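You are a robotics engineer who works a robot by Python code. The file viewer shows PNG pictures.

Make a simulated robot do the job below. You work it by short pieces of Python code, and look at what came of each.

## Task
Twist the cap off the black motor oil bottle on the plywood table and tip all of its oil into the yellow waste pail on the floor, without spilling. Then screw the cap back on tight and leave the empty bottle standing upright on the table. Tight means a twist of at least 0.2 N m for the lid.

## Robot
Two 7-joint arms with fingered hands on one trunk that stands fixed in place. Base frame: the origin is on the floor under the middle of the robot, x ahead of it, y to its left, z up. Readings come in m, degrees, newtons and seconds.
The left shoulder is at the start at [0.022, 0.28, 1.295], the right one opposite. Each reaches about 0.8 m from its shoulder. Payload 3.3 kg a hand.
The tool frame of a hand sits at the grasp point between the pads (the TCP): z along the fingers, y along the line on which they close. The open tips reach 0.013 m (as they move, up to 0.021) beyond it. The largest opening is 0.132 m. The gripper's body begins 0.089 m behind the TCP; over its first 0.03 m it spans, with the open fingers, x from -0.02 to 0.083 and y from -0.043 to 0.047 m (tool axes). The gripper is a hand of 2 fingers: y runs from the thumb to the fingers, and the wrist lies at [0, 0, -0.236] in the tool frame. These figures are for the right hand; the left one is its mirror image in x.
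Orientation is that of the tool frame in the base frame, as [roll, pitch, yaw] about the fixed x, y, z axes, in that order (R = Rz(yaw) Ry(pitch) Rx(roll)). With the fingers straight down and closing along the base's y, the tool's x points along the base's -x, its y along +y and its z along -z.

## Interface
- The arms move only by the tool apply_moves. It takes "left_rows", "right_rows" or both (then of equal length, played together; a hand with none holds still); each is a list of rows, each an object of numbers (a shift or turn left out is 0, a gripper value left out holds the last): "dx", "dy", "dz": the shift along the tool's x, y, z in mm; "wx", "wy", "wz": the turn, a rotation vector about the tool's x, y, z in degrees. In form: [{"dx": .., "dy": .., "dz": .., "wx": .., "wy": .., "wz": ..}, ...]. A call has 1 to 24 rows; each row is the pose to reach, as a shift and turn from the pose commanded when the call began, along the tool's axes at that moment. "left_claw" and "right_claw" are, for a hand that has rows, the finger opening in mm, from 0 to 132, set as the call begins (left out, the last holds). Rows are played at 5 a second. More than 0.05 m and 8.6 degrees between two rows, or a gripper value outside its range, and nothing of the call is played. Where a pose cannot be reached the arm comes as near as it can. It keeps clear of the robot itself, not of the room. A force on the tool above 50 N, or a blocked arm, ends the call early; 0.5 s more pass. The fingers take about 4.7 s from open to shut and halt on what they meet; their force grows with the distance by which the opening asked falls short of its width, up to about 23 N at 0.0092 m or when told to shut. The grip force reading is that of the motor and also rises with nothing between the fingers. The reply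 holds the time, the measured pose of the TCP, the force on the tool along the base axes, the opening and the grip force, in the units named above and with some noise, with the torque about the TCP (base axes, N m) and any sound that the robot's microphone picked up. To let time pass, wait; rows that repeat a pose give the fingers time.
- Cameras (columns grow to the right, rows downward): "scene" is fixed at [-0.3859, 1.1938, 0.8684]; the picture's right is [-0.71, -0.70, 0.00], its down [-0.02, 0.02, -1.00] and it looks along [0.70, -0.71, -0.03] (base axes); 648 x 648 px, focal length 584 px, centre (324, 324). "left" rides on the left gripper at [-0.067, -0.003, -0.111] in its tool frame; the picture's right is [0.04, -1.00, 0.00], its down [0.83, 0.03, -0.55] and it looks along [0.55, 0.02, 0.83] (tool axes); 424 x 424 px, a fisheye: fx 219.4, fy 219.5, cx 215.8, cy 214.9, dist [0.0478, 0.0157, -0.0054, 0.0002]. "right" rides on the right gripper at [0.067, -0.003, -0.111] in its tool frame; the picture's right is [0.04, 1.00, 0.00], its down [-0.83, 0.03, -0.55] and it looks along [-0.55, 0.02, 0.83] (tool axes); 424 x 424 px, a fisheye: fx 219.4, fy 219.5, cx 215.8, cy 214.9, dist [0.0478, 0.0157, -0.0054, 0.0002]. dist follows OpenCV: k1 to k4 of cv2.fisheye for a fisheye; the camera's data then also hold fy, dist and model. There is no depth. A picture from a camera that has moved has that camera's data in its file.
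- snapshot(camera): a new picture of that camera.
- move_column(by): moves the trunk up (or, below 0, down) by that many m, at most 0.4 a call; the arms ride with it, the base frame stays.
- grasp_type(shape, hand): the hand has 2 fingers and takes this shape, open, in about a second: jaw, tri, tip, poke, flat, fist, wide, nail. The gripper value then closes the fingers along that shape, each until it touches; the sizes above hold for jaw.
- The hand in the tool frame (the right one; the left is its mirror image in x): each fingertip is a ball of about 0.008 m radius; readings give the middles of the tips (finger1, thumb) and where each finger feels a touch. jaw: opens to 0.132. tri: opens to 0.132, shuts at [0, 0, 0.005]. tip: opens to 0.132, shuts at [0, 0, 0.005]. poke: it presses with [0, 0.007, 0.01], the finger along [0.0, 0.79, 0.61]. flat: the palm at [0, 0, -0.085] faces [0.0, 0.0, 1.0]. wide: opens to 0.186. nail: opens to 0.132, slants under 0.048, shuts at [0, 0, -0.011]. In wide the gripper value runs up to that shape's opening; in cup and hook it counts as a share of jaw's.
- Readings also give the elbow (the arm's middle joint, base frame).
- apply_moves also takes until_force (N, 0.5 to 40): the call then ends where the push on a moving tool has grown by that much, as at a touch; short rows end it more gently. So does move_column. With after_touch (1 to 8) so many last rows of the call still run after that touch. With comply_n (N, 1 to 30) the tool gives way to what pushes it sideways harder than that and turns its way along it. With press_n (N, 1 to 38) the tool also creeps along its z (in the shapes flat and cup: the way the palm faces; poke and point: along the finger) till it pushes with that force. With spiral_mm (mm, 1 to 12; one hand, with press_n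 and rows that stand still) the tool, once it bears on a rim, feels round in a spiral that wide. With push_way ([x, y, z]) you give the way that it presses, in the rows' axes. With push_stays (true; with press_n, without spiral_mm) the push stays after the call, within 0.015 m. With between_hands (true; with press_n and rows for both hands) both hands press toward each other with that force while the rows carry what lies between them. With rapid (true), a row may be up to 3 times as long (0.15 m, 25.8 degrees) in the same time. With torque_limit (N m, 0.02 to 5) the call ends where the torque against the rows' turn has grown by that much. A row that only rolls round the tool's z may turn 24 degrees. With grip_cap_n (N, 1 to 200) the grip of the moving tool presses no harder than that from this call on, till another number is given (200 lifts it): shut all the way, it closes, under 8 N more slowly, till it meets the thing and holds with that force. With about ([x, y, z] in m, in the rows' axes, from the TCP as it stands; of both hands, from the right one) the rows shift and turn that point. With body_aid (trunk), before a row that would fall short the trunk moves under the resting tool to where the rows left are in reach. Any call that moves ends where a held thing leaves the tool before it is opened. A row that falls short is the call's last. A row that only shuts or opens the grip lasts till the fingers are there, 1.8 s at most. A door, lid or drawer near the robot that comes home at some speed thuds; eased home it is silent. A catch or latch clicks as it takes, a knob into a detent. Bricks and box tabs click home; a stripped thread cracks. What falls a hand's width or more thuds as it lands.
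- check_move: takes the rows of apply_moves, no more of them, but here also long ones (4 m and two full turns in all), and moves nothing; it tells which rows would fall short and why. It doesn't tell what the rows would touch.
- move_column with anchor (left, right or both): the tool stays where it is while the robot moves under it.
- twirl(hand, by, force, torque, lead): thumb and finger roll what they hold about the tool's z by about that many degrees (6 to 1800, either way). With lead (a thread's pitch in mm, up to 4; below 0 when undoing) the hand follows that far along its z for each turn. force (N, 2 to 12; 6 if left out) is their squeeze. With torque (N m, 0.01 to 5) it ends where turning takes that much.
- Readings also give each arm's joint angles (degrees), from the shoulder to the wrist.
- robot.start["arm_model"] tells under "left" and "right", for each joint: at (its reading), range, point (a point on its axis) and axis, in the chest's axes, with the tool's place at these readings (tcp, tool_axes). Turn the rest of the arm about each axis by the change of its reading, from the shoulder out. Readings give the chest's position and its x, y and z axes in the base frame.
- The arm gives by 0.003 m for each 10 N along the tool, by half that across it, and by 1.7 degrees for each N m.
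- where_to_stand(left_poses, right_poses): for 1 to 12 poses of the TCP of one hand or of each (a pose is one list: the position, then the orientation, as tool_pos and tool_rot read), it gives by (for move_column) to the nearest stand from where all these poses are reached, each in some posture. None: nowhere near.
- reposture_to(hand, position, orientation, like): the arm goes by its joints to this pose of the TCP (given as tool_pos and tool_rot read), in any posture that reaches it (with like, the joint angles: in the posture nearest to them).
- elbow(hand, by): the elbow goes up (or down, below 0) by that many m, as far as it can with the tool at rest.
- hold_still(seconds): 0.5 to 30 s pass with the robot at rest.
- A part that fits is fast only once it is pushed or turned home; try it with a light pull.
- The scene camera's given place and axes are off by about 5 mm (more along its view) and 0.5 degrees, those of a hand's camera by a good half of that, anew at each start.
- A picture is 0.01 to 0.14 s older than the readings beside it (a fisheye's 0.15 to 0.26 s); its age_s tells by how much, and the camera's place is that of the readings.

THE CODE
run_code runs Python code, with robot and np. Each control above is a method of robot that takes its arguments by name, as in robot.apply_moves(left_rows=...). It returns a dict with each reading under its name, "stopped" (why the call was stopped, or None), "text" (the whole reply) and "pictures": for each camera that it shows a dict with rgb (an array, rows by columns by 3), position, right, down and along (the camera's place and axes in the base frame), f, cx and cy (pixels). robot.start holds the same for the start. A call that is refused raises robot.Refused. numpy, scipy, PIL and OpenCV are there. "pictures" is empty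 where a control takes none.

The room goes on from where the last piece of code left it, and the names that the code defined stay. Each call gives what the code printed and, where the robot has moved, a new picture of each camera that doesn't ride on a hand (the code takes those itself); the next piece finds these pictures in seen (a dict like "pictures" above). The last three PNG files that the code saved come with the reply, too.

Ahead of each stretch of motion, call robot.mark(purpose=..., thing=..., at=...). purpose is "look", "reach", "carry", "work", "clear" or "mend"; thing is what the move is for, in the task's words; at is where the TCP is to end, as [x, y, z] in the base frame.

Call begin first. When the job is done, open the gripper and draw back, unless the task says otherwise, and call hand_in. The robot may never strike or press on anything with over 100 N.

Request:
begin()

```text
The code runs in /workdir/runs/start0.
t: 0.0
left_tool_pos: [0.1044, 0.5269, 1.1223]
left_tool_rot: [180.0, 0.0, 179.9]
left_wrist_force: [0.3, -0.4, 0.3]
left_moment: [0.01, 0.04, 0.0]
left_width: 0.1321
left_grasp_force: 0.0
left_shape: jaw
left_fingertips: [[0.0001, 0.0737, 0.0038], [-0.0001, -0.0744, 0.0045]]
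left_joint angles: [128.7, 11.7, 72.1, 135.0, 66.4, 30.8, -159.5]
left_elbow: [0.237, 0.3682, 1.4758]
right_tool_pos: [0.2829, 0.0313, 1.1488]
right_tool_rot: [-179.9, -0.1, -179.9]
right_wrist_force: [-0.6, 0.3, 0.0]
right_moment: [0.01, 0.0, 0.01]
right_width: 0.132
right_grasp_force: 0.0
right_shape: jaw
right_fingertips: [[-0.0007, 0.0739, 0.0039], [0.0, -0.0739, 0.0052]]
right_joint angles: [124.2, -14.4, -89.3, 86.1, -83.7, 33.0, 102.7]
right_elbow: [0.2522, -0.1789, 1.4482]
trunk travel left (down, up): [-0.576, 0.185]
chest position: [0.0051, 0.0026, 1.2942]
chest axes: [[1.0, -0.0002, -0.01], [0.0002, 1.0, -0.0021], [0.01, 0.0021, 0.9999]]
at 0 s; pictures: scene
```

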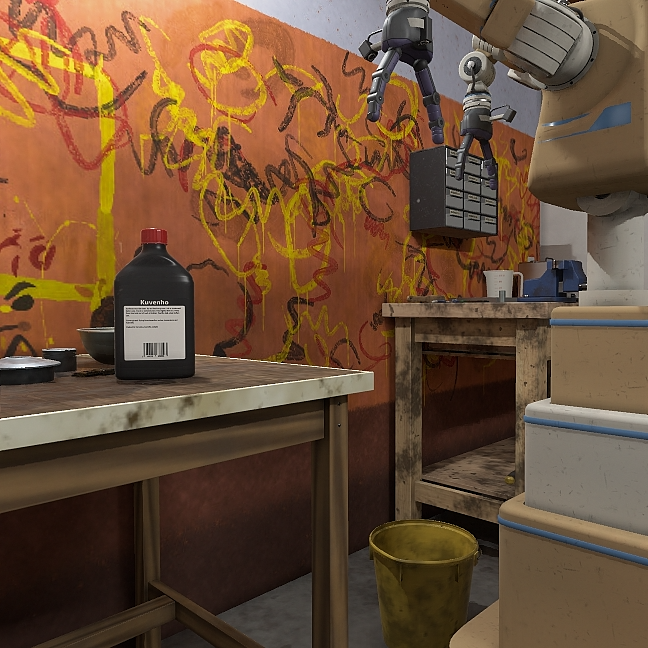

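```python
import json
from PIL import Image
print(robot.start.keys())
print(robot.start['arm_model'])
S={}
for c in ['scene','left','right']:
    r=robot.snapshot(camera=c)
    print(r['text'])
    p=r['pictures'][c]
    S[c]=p
    print({k:v for k,v in p.items() if k!='rgb'})
    Image.fromarray(p['rgb']).resize((1272,1272),Image.LANCZOS).save(f's0_{c}.png')
```

```text
dict_keys(['stopped', 'text', 't', 'left_tool_pos', 'left_tool_rot', 'left_wrist_force', 'left_moment', 'left_width', 'left_grasp_force', 'left_shape', 'left_fingertips', 'left_joint angles', 'left_elbow', 'right_tool_pos', 'right_tool_rot', 'right_wrist_force', 'right_moment', 'right_width', 'right_grasp_force', 'right_shape', 'right_fingertips', 'right_joint angles', 'right_elbow', 'trunk travel left (down, up)', 'chest position', 'chest axes', 'pictures', 'arm_model'])
{'left': {'at': [128.72, 11.72, 72.08, 135.05, 66.43, 30.84, -159.49], 'range': [[-66.0, 170.0], [-23.0, 147.0], [-147.0, 147.0], [2.0, 144.0], [-84.0, 84.0], [-115.0, 115.0], [-172.0, 172.0]], 'point': [[0.0165, 0.2114, 0.0014], [0.0165, 0.2775, 0.0015], [0.0831, 0.2951, 0.0552], [0.2287, 0.3626, 0.184], [0.0822, 0.4873, 0.1294], [0.0956, 0.5216, 0.0689], [0.0962, 0.5218, 0.0139]], 'axis': [[0.0, -1.0, -0.0021], [-0.6276, -0.0017, 0.7785], [-0.7623, -0.2019, -0.615], [-0.5485, -0.303, 0.7793], [-0.2953, -0.8017, -0.5196], [-0.9363, 0.351, -0.0093], [-0.0116, -0.0044, 0.9999]], 'slides': [False, False, False, False, False, False, False], 'tcp': [0.0983, 0.5226, -0.1674], 'tool_axes': [[-0.9999, 0.0007, -0.0116], [0.0006, 1.0, 0.0044], [0.0116, 0.0044, -0.9999]]}, 'right': {'at': [124.23, -14.45, -89.26, 86.12, -83.71, 33.03, 102.67], 'range': [[-66.0, 170.0], [-23.0, 147.0], [-147.0, 147.0], [2.0, 144.0], [-84.0, 84.0], [-115.0, 115.0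], [-172.0, 172.0]], 'point': [[0.0165, -0.2169, 0.0005], [0.0165, -0.283, 0.0003], [0.0863, -0.2613, 0.0481], [0.2432, -0.1833, 0.1561], [0.2348, 0.0166, 0.1538], [0.2731, 0.0252, 0.0949], [0.2737, 0.0254, 0.0399]], 'axis': [[0.0, -1.0, -0.0021], [0.5647, 0.0018, -0.8253], [0.7992, 0.2483, 0.5474], [-0.562, -0.0143, 0.827], [0.8118, 0.1821, 0.5548], [-0.2191, 0.9757, 0.0003], [0.0113, 0.0029, -0.9999]], 'slides': [False, False, False, False, False, False, False], 'tcp': [0.2757, 0.0259, -0.1414], 'tool_axes': [[-0.9999, 0.0003, -0.0113], [0.0003, 1.0, 0.0029], [0.0113, 0.0029, -0.9999]]}}
taken
{'position': array([-0.3859,  1.1938,  0.8684]), 'right': array([-0.7145, -0.6996,  0.    ]), 'down': array([-0.0183,  0.0187, -0.9997]), 'along': array([ 0.6994, -0.7143, -0.0261]), 'f': 584.5, 'cx': 324.0, 'cy': 324.0, 'age_s': 0.051}
taken
{'position': array([0.1726, 0.5265, 1.2339]), 'right': array([-4.180e-02, -9.991e-01, -2.000e-04]), 'down': array([-0.8316,  0.0347,  0.5543]), 'along': array([-0.5538,  0.0233, -0.8324]), 'f': 219.4, 'cx': 215.8, 'cy': 214.9, 'fy': 219.5, 'dist': array([ 0.0478,  0.0157, -0.0054,  0.0002]), 'model': 'fisheye', 'age_s': 0.219}
taken
{'position': array([0.2162, 0.0274, 1.2598]), 'right': array([-0.04  ,  0.9992, -0.001 ]), 'down': array([0.8337, 0.0338, 0.5513]), 'along': array([ 0.5509,  0.0212, -0.8344]), 'f': 219.4, 'cx': 215.8, 'cy': 214.9, 'fy': 219.5, 'dist': array([ 0.0478,  0.0157, -0.0054,  0.0002]), 'model': 'fisheye', 'age_s': 0.188}
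at 0 s; pictures: s0_scene.png, s0_left.png, s0_right.png
```

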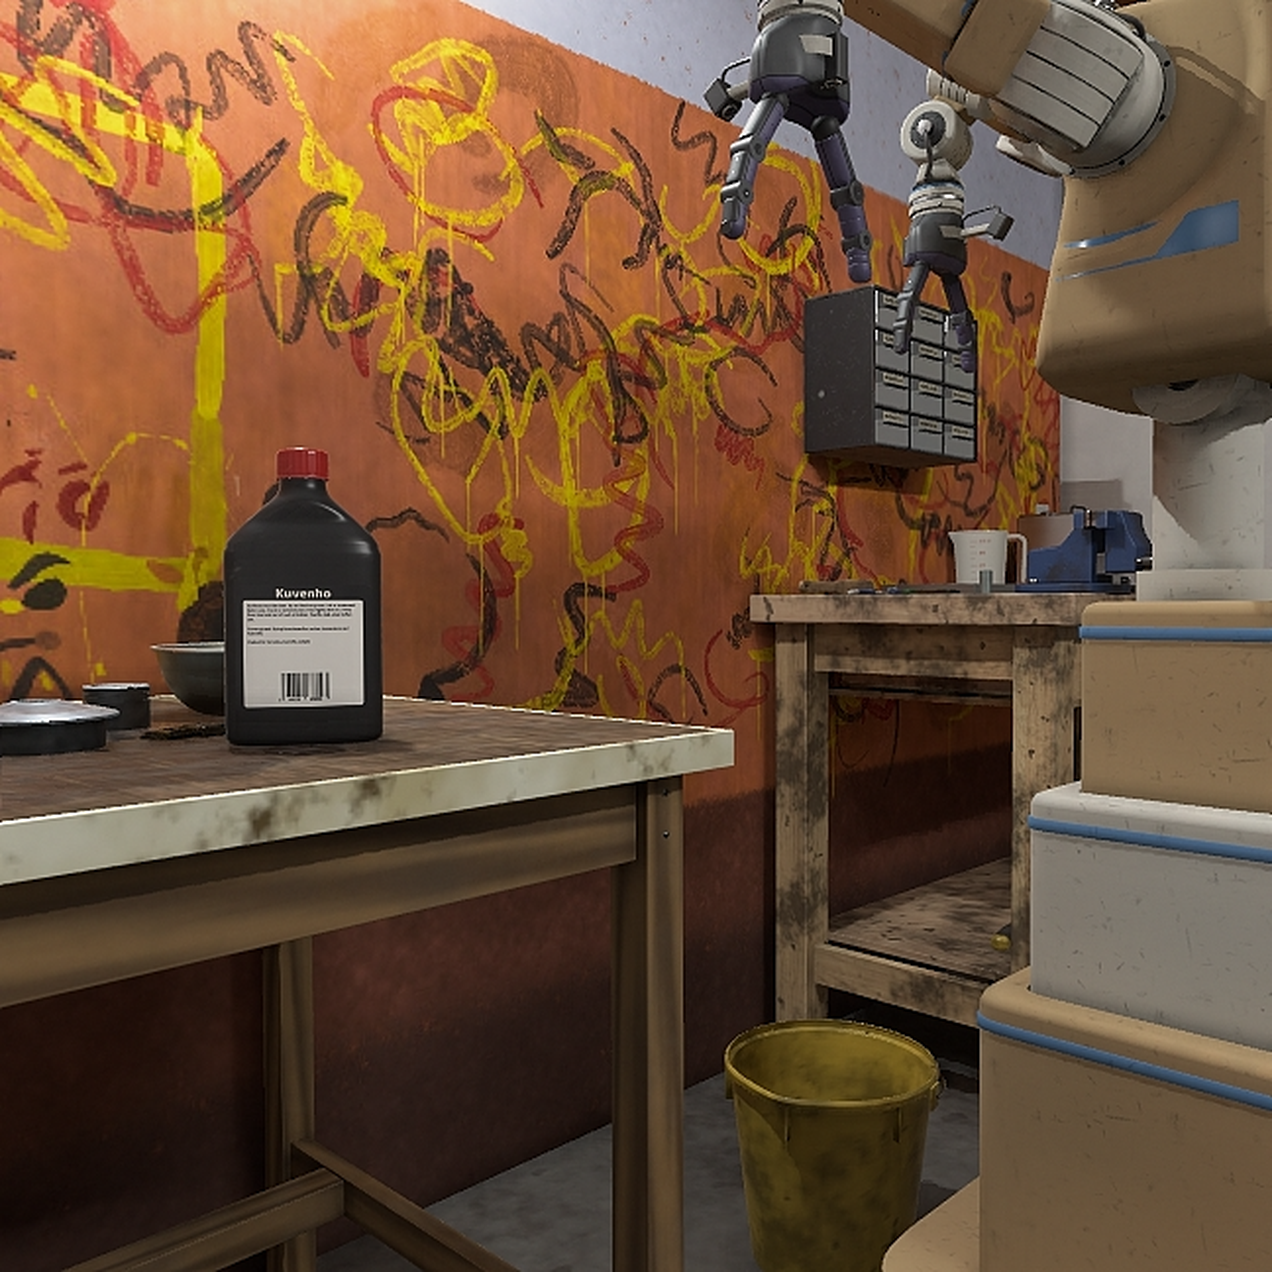

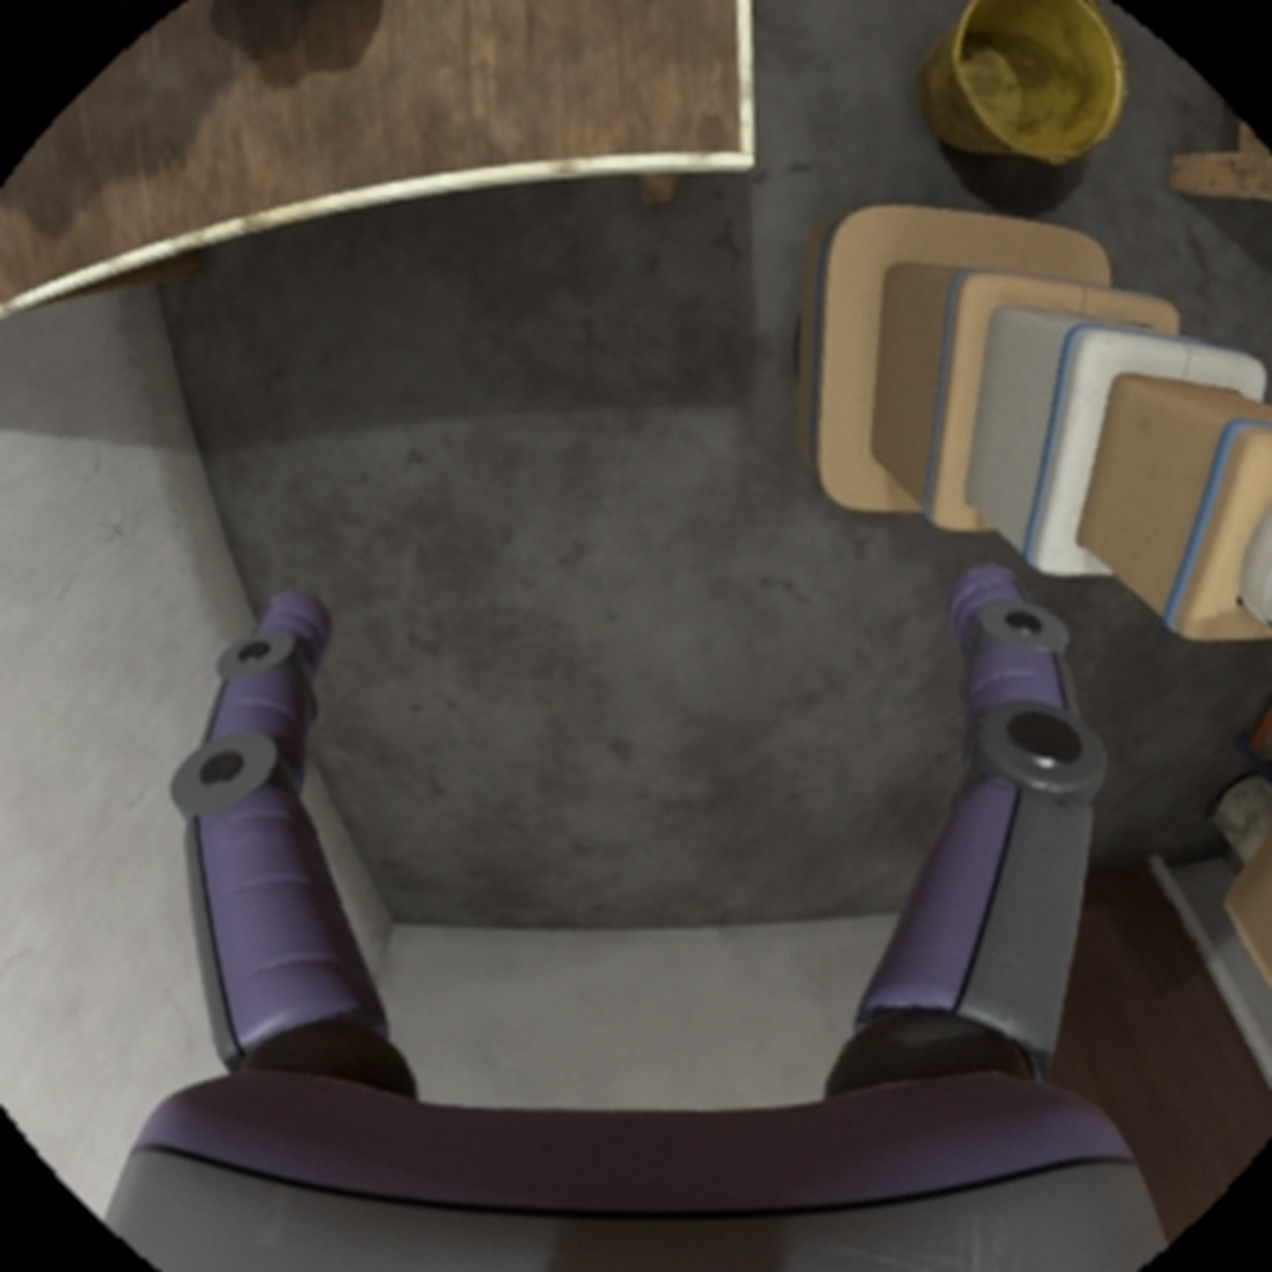

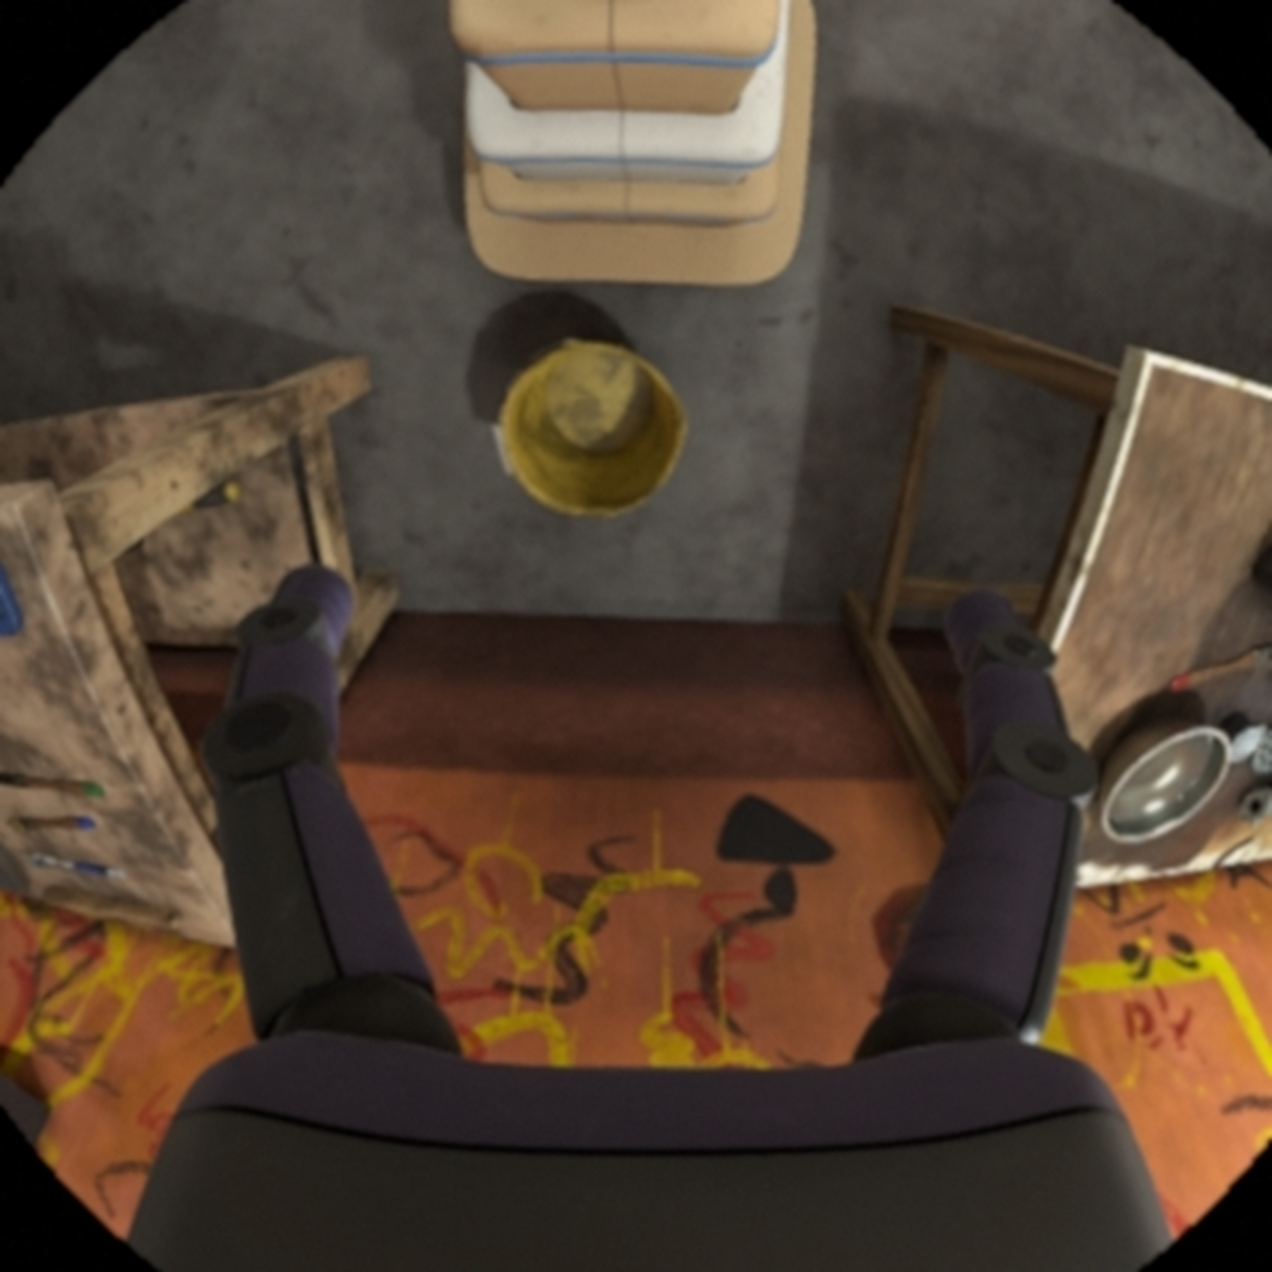

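```python
import cv2
from scipy.spatial.transform import Rotation as Rot, Slerp
from PIL import ImageDraw
np.set_printoptions(precision=4,suppress=True,linewidth=160)
def camR(p):
    M=np.array([p['right'],p['down'],p['along']]).T
    U,_,Vt=np.linalg.svd(M); return U@Vt
def ray(p,u,v):
    if p.get('model')=='fisheye':
        x=(u-p['cx'])/p['f']; y=(v-p['cy'])/p['fy']; rd=np.hypot(x,y); k=p['dist']; th=rd
        for _ in range(30):
            f=th*(1+k[0]*th**2+k[1]*th**4+k[2]*th**6+k[3]*th**8)-rd
            df=1+3*k[0]*th**2+5*k[1]*th**4+7*k[2]*th**6+9*k[3]*th**8
            th-=f/df
        d=np.array([np.sin(th)*x/max(rd,1e-9),np.sin(th)*y/max(rd,1e-9),np.cos(th)])
    else:
        d=np.array([(u-p['cx'])/p['f'],(v-p['cy'])/p['f'],1.0])
    d=camR(p)@d
    return np.array(p['position'],float),d/np.linalg.norm(d)
def proj(p,X):
    X=np.atleast_2d(X); c=(X-np.array(p['position']))@camR(p)
    if p.get('model')=='fisheye':
        r=np.hypot(c[:,0],c[:,1]); th=np.arctan2(r,c[:,2]); k=p['dist']
        td=th*(1+k[0]*th**2+k[1]*th**4+k[2]*th**6+k[3]*th**8)
        return np.c_[p['cx']+p['f']*td*c[:,0]/np.maximum(r,1e-9),p['cy']+p['fy']*td*c[:,1]/np.maximum(r,1e-9)]
    return np.c_[p['cx']+p['f']*c[:,0]/c[:,2],p['cy']+p['f']*c[:,1]/c[:,2]]
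def tri(obs):
    A=np.zeros((3,3));b=np.zeros(3);rs=[]
    for p,u,v in obs:
        o,d=ray(p,u,v);M=np.eye(3)-np.outer(d,d);A+=M;b+=M@o;rs.append((o,M))
    X=np.linalg.solve(A,b)
    return X,[float(np.linalg.norm(M@(X-o))) for o,M in rs]
def onz(p,u,v,z):
    o,d=ray(p,u,v);return o+d*(z-o[2])/d[2]
def crop(p,box,sc,name,pts=None,gain=1.0,grid=10):
    a=p['rgb'].astype(float)
    if gain!=1.0: a=255*(a/255)**(1/gain)
    im=Image.fromarray(np.clip(a,0,255).astype(np.uint8)).crop(box).resize(((box[2]-box[0])*sc,(box[3]-box[1])*sc),Image.BICUBIC)
    d=ImageDraw.Draw(im)
    if grid:
        for x in range(-(-box[0]//grid)*grid,box[2],grid):
            X=(x-box[0]+.5)*sc; d.line([X,0,X,8],fill=(0,255,0)); d.text((X+2,8),str(x),fill=(0,255,0))
        for y in range(-(-box[1]//grid)*grid,box[3],grid):
            Y=(y-box[1]+.5)*sc; d.line([0,Y,8,Y],fill=(0,255,0)); d.text((10,Y-4),str(y),fill=(0,255,0))
    if pts is not None:
        for u,v in pts:
            X=(u-box[0]+.5)*sc;Y=(v-box[1]+.5)*sc; d.ellipse([X-1.5,Y-1.5,X+1.5,Y+1.5],fill=(0,255,255))
    im.save(name)
print(tri([(S['scene'],373,371.5),(S['left'],750/3,166/3),(S['right'],1143/3,350/3)]))
crop(S['scene'],(70,215,240,395),7,'a.png',gain=1.5)
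crop(S['scene'],(350,500,500,648),8,'b.png',gain=1.3)
crop(S['right'],(150,95,250,190),12,'c.png')
```

```text
(array([0.2297, 0.452 , 0.7609]), [0.004397689562808483, 0.005385333075954266, 0.005325834681433704])
at 0 s; pictures: a.png, b.png, c.png
```

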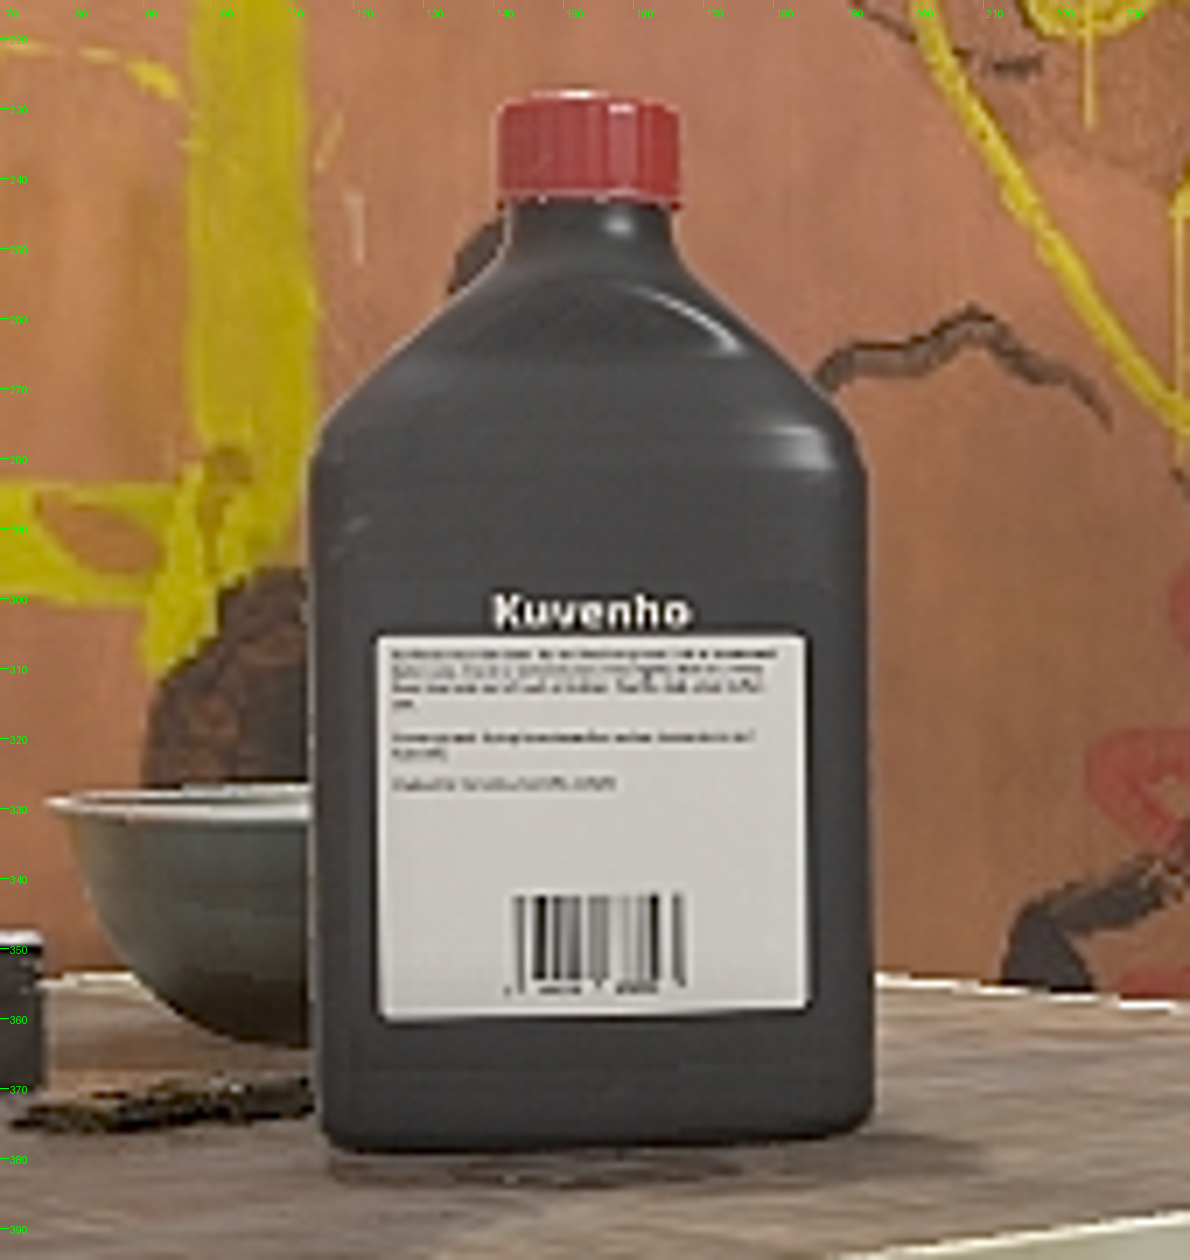

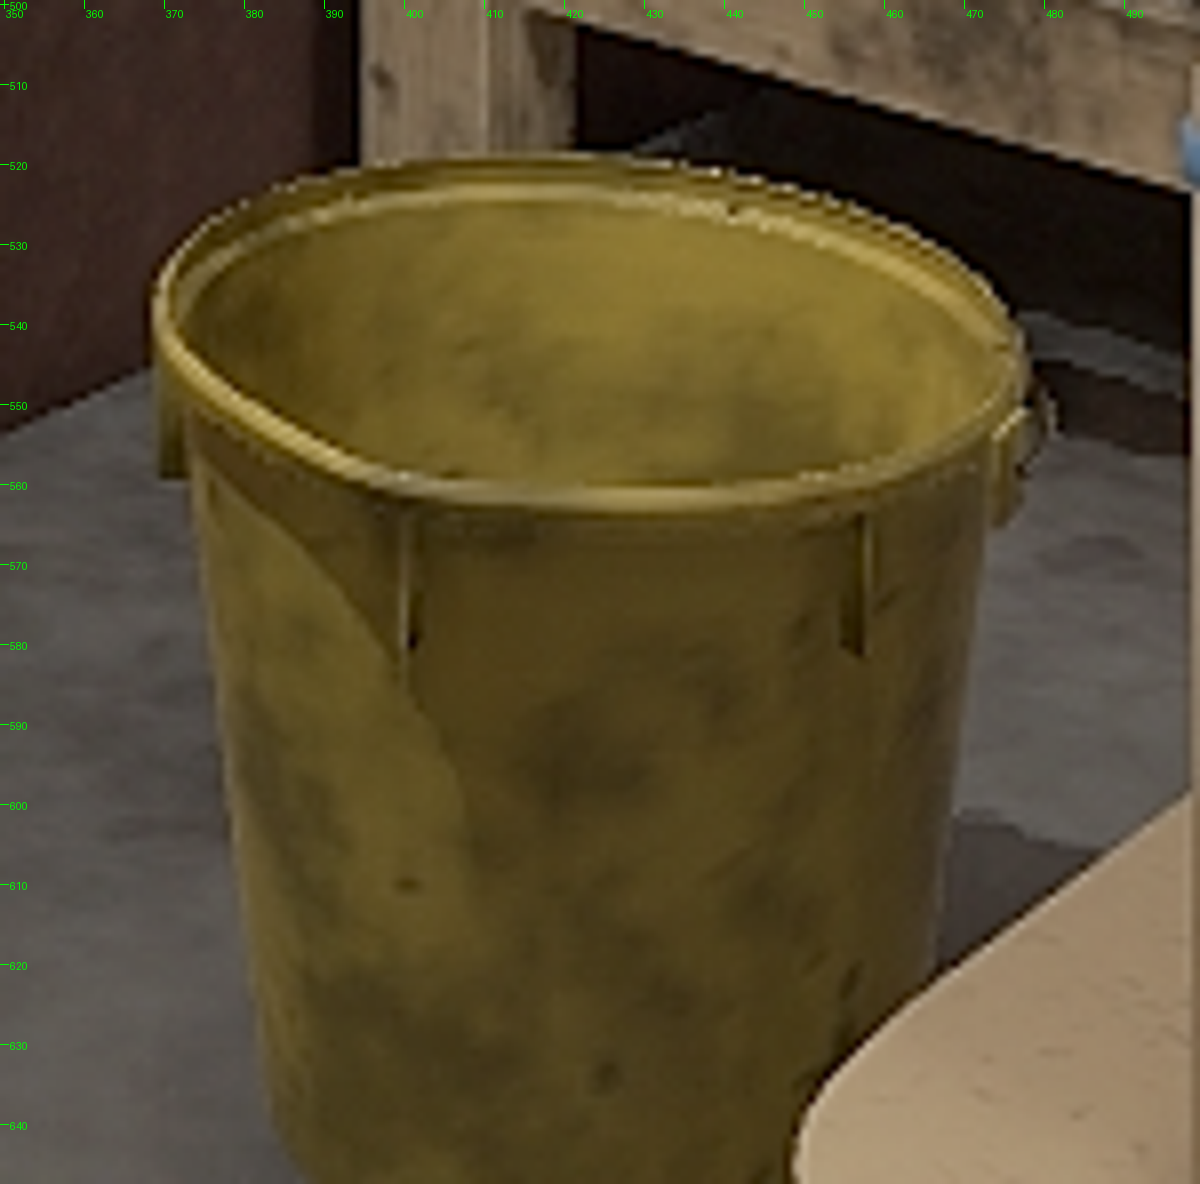

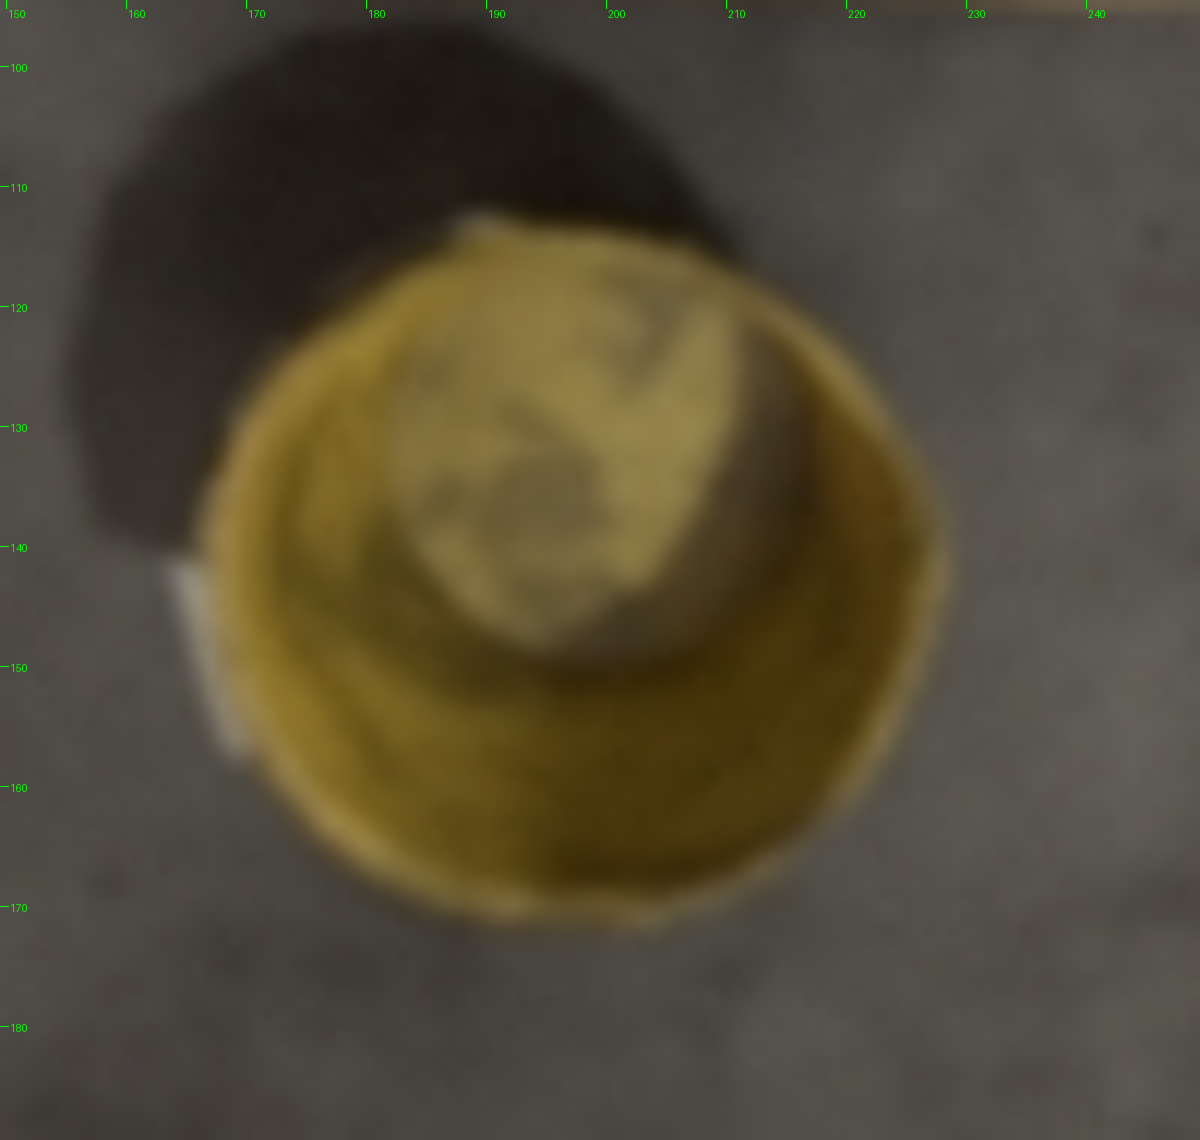

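```python
from scipy.optimize import least_squares
sc=S['scene'];L0=S['left'];R0=S['right']
rim_s=[(368.5,538),(376,526.5),(390,521),(417,518.5),(445,522),(465,530),(477.5,544),(470,556),(455,561.5),(430,563.5),(405,562.5)]
rim_r=[(165.5,141),(169,129),(176,121),(196,113),(210,116.5),(220,124),(222,159),(212,168),(198,171.5),(182,168),(171,158)]
def cres(x):
    out=[]
    for p,pts in((sc,rim_s),(R0,rim_r)):
        a=np.linspace(0,2*np.pi,1440);C=np.c_[x[0]+x[3]*np.cos(a),x[1]+x[3]*np.sin(a),x[2]+0*a];uv=proj(p,C)
        for q in pts: out.append(np.min(np.linalg.norm(uv-q,axis=1)))
    return out
s=least_squares(cres,[.45,0,.28,.13],diff_step=1e-3,x_scale=.01);print(s.x,s.fun)
print('pail bottom',onz(R0,199.5,132,0.005))
for z in(.755,.76,.765):
    print(z,[onz(sc,u,v,z) for u,v in[(118,379),(150,379),(188,377)]])
print('table edge',onz(sc,0,419,.76),onz(sc,373,371.5,.76),onz(sc,196,354,.76))
print(onz(L0,0,316/3,.76),onz(L0,400/3,196/3,.76),onz(L0,752/3,168/3,.76),onz(L0,752/3,0,.76))
crop(L0,(40,0,160,60),10,'a.png',gain=1.8)
crop(R0,(340,150,424,310),8,'b.png',gain=1.5)
```

```text
[ 0.4813 -0.0531  0.2717  0.141 ] [1.4618 0.2076 0.9472 1.2626 1.2681 0.3462 0.4336 0.4195 0.6652 0.4427 1.9207 0.1993 0.3293 1.0191 0.462  0.5553 0.1688 0.1591 0.1869 0.1527 0.0178 0.1931]
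pail bottom [ 0.4849 -0.0557  0.005 ]
0.755 [array([0.5099, 0.7542, 0.755 ]), array([0.473 , 0.7181, 0.755 ]), array([0.4531, 0.6599, 0.755 ])]
0.76 [array([0.4704, 0.7736, 0.76  ]), array([0.4351, 0.739 , 0.76  ]), array([0.4161, 0.6834, 0.76  ])]
0.765 [array([0.4309, 0.793 , 0.765 ]), array([0.3973, 0.76  , 0.765 ]), array([0.3791, 0.707 , 0.765 ])]
table edge [0.242  1.0079 0.76  ] [0.2582 0.415  0.76  ] [0.8108 0.4098 0.76  ]
[0.2279 1.0942 0.76  ] [0.2277 0.6914 0.76  ] [0.2276 0.456  0.76  ] [0.3426 0.4534 0.76  ]
at 0 s; pictures: a.png, b.png
```

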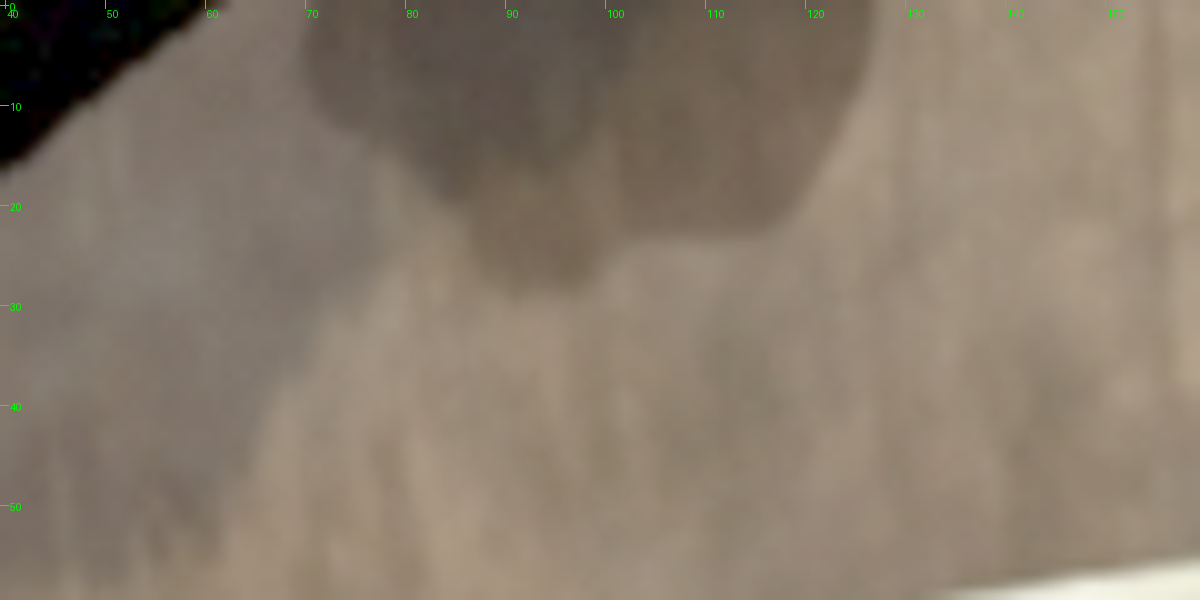

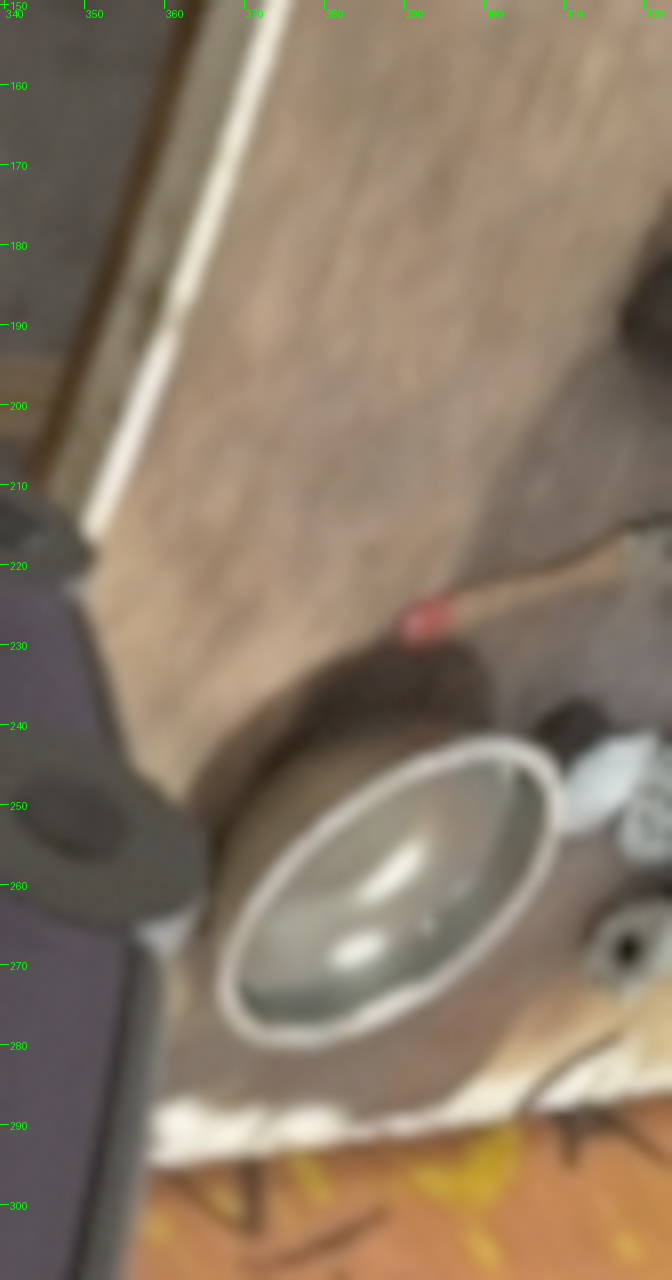

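```python
print('bottle corner by right cam',onz(R0,417,190,.765))
print('bench corner',tri([(sc,382,304),(R0,235/3,948/3)]),onz(R0,52/3,483/3,.88))
AM=robot.start['arm_model']
CH0=np.array(robot.start['chest position']);CA0=np.array(robot.start['chest axes']).T
def fk(side,q,ch=CH0,ca=CA0,full=False):
    m=AM[side];R=np.eye(3);t=np.zeros(3);pts=[];ax=[]
    for i in range(7):
        p=np.array(m['point'][i]);a=np.array(m['axis'][i]);a=a/np.linalg.norm(a)
        pts.append(ch+ca@(R@p+t));ax.append(ca@R@a)
        Ri=Rot.from_rotvec(a*np.radians(q[i]-m['at'][i])).as_matrix()
        t=t+R@(p-Ri@p);R=R@Ri
    P=ch+ca@(R@np.array(m['tcp'])+t);T=ca@R@np.array(m['tool_axes']).T
    return (P,T,np.array(pts),np.array(ax)) if full else (P,T)
print(fk('left',AM['left']['at']))
def ik(side,P,T,q0,ch=CH0,w=0.002,qref=None):
    rg=np.array(AM[side]['range']);qref=np.array(q0 if qref is None else qref,float)
    def f(q):
        p,t=fk(side,q,ch)
        return np.r_[(p-P)*10,Rot.from_matrix(t@T.T).as_rotvec()*2,w*np.radians(q-qref)]
    s=least_squares(f,np.clip(q0,rg[:,0]+1.1,rg[:,1]-1.1),bounds=(rg[:,0]+1,rg[:,1]-1))
    return s.x,np.linalg.norm(s.fun[:3])/10,np.degrees(np.linalg.norm(s.fun[3:6])/2)
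def Rrpy(r): return Rot.from_euler('xyz',r,degrees=True).as_matrix()
def rpy(R): return Rot.from_matrix(R).as_euler('xyz',degrees=True)
def Rz(a): return Rot.from_euler('z',a,degrees=True).as_matrix()
def Ry(a): return Rot.from_euler('y',a,degrees=True).as_matrix()
def Rx(a): return Rot.from_euler('x',a,degrees=True).as_matrix()
def side_R(yaw,pitch=0,roll=0):
    B=np.array([[0,0,-1],[0,1,0],[1,0,0]],float).T
    return Rz(yaw)@Ry(pitch)@B@Rz(roll)
def simpath(side,q,poses,ch,n=8,pr=True):
    P0,T0=fk(side,q,ch)
    for P,T in poses:
        sl=Slerp([0,1],Rot.from_matrix([T0,T]))
        for s in np.linspace(0,1,n+1)[1:]:
            q,e1,e2=ik(side,P0+(np.array(P)-P0)*s,sl(s).as_matrix(),q,ch,w=0.02)
        P0,T0=np.array(P),T
        if pr: print(np.round(P,3),np.round(q),round(e1,4),round(e2,1),'elbow',fk(side,q,ch,full=True)[2][3])
    return q
for dz in(-0.1,-0.2,-0.3):
    print(dz);ch=CH0+[0,0,dz]
    q=simpath('left',np.array(AM['left']['at']),[([.34,.60,.88],side_R(59)),([.44,.765,.86],side_R(59)),([.44,.765,.92],side_R(59)),([.5,.35,.9],side_R(10)),([.42,0,ch[2]-.33],side_R(-50))],ch)
```

```text
bottle corner by right cam [0.4196 0.6887 0.765 ]
bench corner (array([ 0.9575, -0.4809,  0.8858]), [0.00019745912446830622, 0.00019745912446811673]) [ 0.3383 -0.4206  0.88  ]
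(array([0.1018, 0.5248, 1.1247]), array([[-1.    ,  0.0008,  0.0016],
       [ 0.0009,  1.    ,  0.0023],
       [-0.0016,  0.0023, -0.9999]]))
-0.1
[0.34 0.6  0.88] [ 169.   89.  146.  125.    6.  -85. -148.] 0.0443 25.9 elbow [0.043  0.5716 1.182 ]
[0.44  0.765 0.86 ] [ 169.  104.  146.   81.   35.  -38. -171.] 0.0607 19.4 elbow [0.0279 0.5591 1.1072]
[0.44  0.765 0.92 ] [ 169.   97.  146.   87.   35.  -45. -171.] 0.0482 15.7 elbow [0.035  0.5675 1.142 ]
[0.5  0.35 0.9 ] [ 169.   89.  146.  124.   25.  -23. -171.] 0.0981 35.6 elbow [0.0427 0.5715 1.1802]
[0.42  0.    0.864] [ 169.  124.  146.  132.   -4.   -6. -171.] 0.1677 65.4 elbow [0.0096 0.5114 1.0163]
-0.2
[0.34 0.6  0.88] [ 169.   73.  146.  137.   -1.  -93. -132.] 0.0381 15.5 elbow [0.0584 0.5634 1.158 ]
[0.44  0.765 0.86 ] [ 169.   92.  146.   91.   35.  -49. -171.] 0.0417 13.2 elbow [0.0397 0.5706 1.0654]
[0.44  0.765 0.92 ] [ 169.   85.  146.   95.   37.  -55. -171.] 0.0342 9.7 elbow [0.0467 0.5715 1.0999]
[0.5  0.35 0.9 ] [ 169.   69.  146.  134.   35.  -29. -171.] 0.0893 26.9 elbow [0.0621 0.5581 1.1765]
[0.42  0.    0.764] [ 169.  124.  146.  132.   -4.   -6. -171.] 0.1677 65.4 elbow [0.0096 0.5114 0.9163]
-0.3
[0.34 0.6  0.88] [ 124.   26.  146.  138.   62. -112. -134.] 0.0 0.0 elbow [0.2465 0.4205 1.1187]
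[0.44  0.765 0.86 ] [102.  15. 144.  88. -44. -44. -18.] 0.0 0.0 elbow [0.2969 0.3729 1.0301]
[0.44  0.765 0.92 ] [112.  11. 136.  94. -34. -44. -25.] 0.0 0.0 elbow [0.291  0.3572 1.0793]
[0.5  0.35 0.9 ] [110. -22. 146. 128. -83. -89.  34.] 0.0419 12.4 elbow [0.2891 0.1857 1.0669]
[0.42  0.    0.664] [  53.  -22.  125.   42.   83.  -93. -142.] 0.0378 8.0 elbow [0.2338 0.1924 0.8136]
at 0 s; pictures: none, as the robot has not moved
```

```python
def rodr(a,th):
    K=np.array([[0,-a[2],a[1]],[a[2],0,-a[0]],[-a[1],a[0],0]]);return np.eye(3)+np.sin(th)*K+(1-np.cos(th))*K@K
_M={s:(np.array(AM[s]['point']),np.array(AM[s]['axis'])/np.linalg.norm(AM[s]['axis'],axis=1)[:,None],np.array(AM[s]['at']),np.array(AM[s]['tcp']),np.array(AM[s]['tool_axes']).T,np.array(AM[s]['range'])) for s in AM}
def fk(side,q,ch=CH0,ca=CA0,full=False):
    pt,axs,at,tcp,ta,rg=_M[side];R=np.eye(3);t=np.zeros(3);pts=[];ax=[]
    for i in range(7):
        p=pt[i];a=axs[i];pts.append(R@p+t);ax.append(R@a)
        Ri=rodr(a,np.radians(q[i]-at[i]));t=t+R@(p-Ri@p);R=R@Ri
    P=ch+ca@(R@tcp+t);T=ca@R@ta
    return (P,T,ch+np.array(pts)@ca.T,np.array(ax)@ca.T) if full else (P,T)
def ik2(side,P,T,q0,ch,it=60,center=0.0):
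    rg=_M[side][5];q=np.array(q0,float);mid=rg.mean(1);hw=(rg[:,1]-rg[:,0])/2
    for k in range(it):
        p,t,pts,ax=fk(side,q,ch,full=True)
        e=np.r_[np.array(P)-p,0.25*Rot.from_matrix(T@t.T).as_rotvec()]
        J=np.r_[np.cross(ax,p-pts).T,0.25*ax.T]
        Ji=J.T@np.linalg.inv(J@J.T+1e-4*np.eye(6));dq=Ji@e
        if center and k<it-5:
            g=-((q-mid)/hw)**5*center;dq=dq+g-Ji@(J@g)
        elif np.linalg.norm(e)<1e-5: break
        m=np.abs(dq).max()
        if m>.3:dq*=.3/m
        q=np.clip(q+np.degrees(dq),rg[:,0],rg[:,1])
    return q,np.linalg.norm(e[:3]),np.degrees(np.linalg.norm(e[3:])*4)
def margin(side,q):
    rg=_M[side][5];return np.minimum(q-rg[:,0],rg[:,1]-q).min()
def allik(side,P,T,ch,n=25,pr=True):
    rng=np.random.default_rng(0);rg=_M[side][5];out=[]
    for i in range(n):
        q,e1,e2=ik2(side,P,T,rng.uniform(rg[:,0],rg[:,1])*.8,ch,it=70,center=.5)
        if e1<.001 and e2<.5 and all(np.abs(q-o).max()>25 for o in out): out.append(q)
    if pr:
        for q in out: print('   ',np.round(q),'m',round(margin(side,q)),'elbow',fk(side,q,ch,full=True)[2][3])
    return out
for dz in(-0.15,-0.25):
    ch=CH0+[0,0,dz];print('dz',dz)
    for P,T in [([.34,.60,.88],side_R(59)),([.44,.765,.86],side_R(59)),([.55,.35,.9],side_R(10)),([.42,0,ch[2]-.25],side_R(-50))]:
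        print(P);allik('left',P,T,ch)
print(robot.where_to_stand(left_poses=[[.44,.765,.86,*rpy(side_R(59,0.01))]])['text'])
```

```text
dz -0.15
[0.34, 0.6, 0.88]
    [-12.   5.   9. 112.  52. -12.  86.] m 28 elbow [-0.0145  0.3107  0.8564]
[0.44, 0.765, 0.86]
    [  63.   63. -126.   63.   32.  -68. -149.] m 21 elbow [0.1501 0.5282 1.0582]
    [31.  6. 67. 67. -5.  3. 64.] m 29 elbow [0.1785 0.3357 0.9044]
    [20. 14. 41. 66. 16.  1. 87.] m 37 elbow [0.1354 0.3687 0.8905]
[0.55, 0.35, 0.9]
    [  1.  13. -10. 105.  20. -17.  97.] m 36 elbow [0.0548 0.3384 0.8603]
[0.42, 0, np.float64(0.8942000000000001)]
    [  2.  15. -29. 110. -20.  -9. 108.] m 34 elbow [0.0563 0.3404 0.8609]
dz -0.25
[0.34, 0.6, 0.88]
    [ -4.   4.  13. 131.  55. -28.  64.] m 13 elbow [0.0259 0.3064 0.7537]
    [  39.   83.  -67.  131.  -42. -115. -118.] m 0 elbow [0.0691 0.5658 1.0038]
[0.44, 0.765, 0.86]
    [  80.   76. -127.   82.   39.  -67. -172.] m 0 elbow [0.1094 0.5572 1.0119]
    [ 35.   4.  62.  86.   1. -16.  61.] m 27 elbow [0.1978 0.3246 0.8157]
    [ 19.  18.  35.  85.  22. -20.  86.] m 41 elbow [0.1303 0.3853 0.7946]
[0.55, 0.35, 0.9]
    [  8.  15.  -9. 119.  22. -38.  93.] m 25 elbow [0.0887 0.3493 0.7688]
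    [ 109.   29. -143.  116.  -73.  -93.  -61.] m 4 elbow [0.2788 0.4055 1.1062]
[0.42, 0, np.float64(0.7942)]
    [  2.  15. -29. 110. -20.  -9. 108.] m 34 elbow [0.0563 0.3404 0.7609]
by: -0.3
at 0 s; pictures: scene
```

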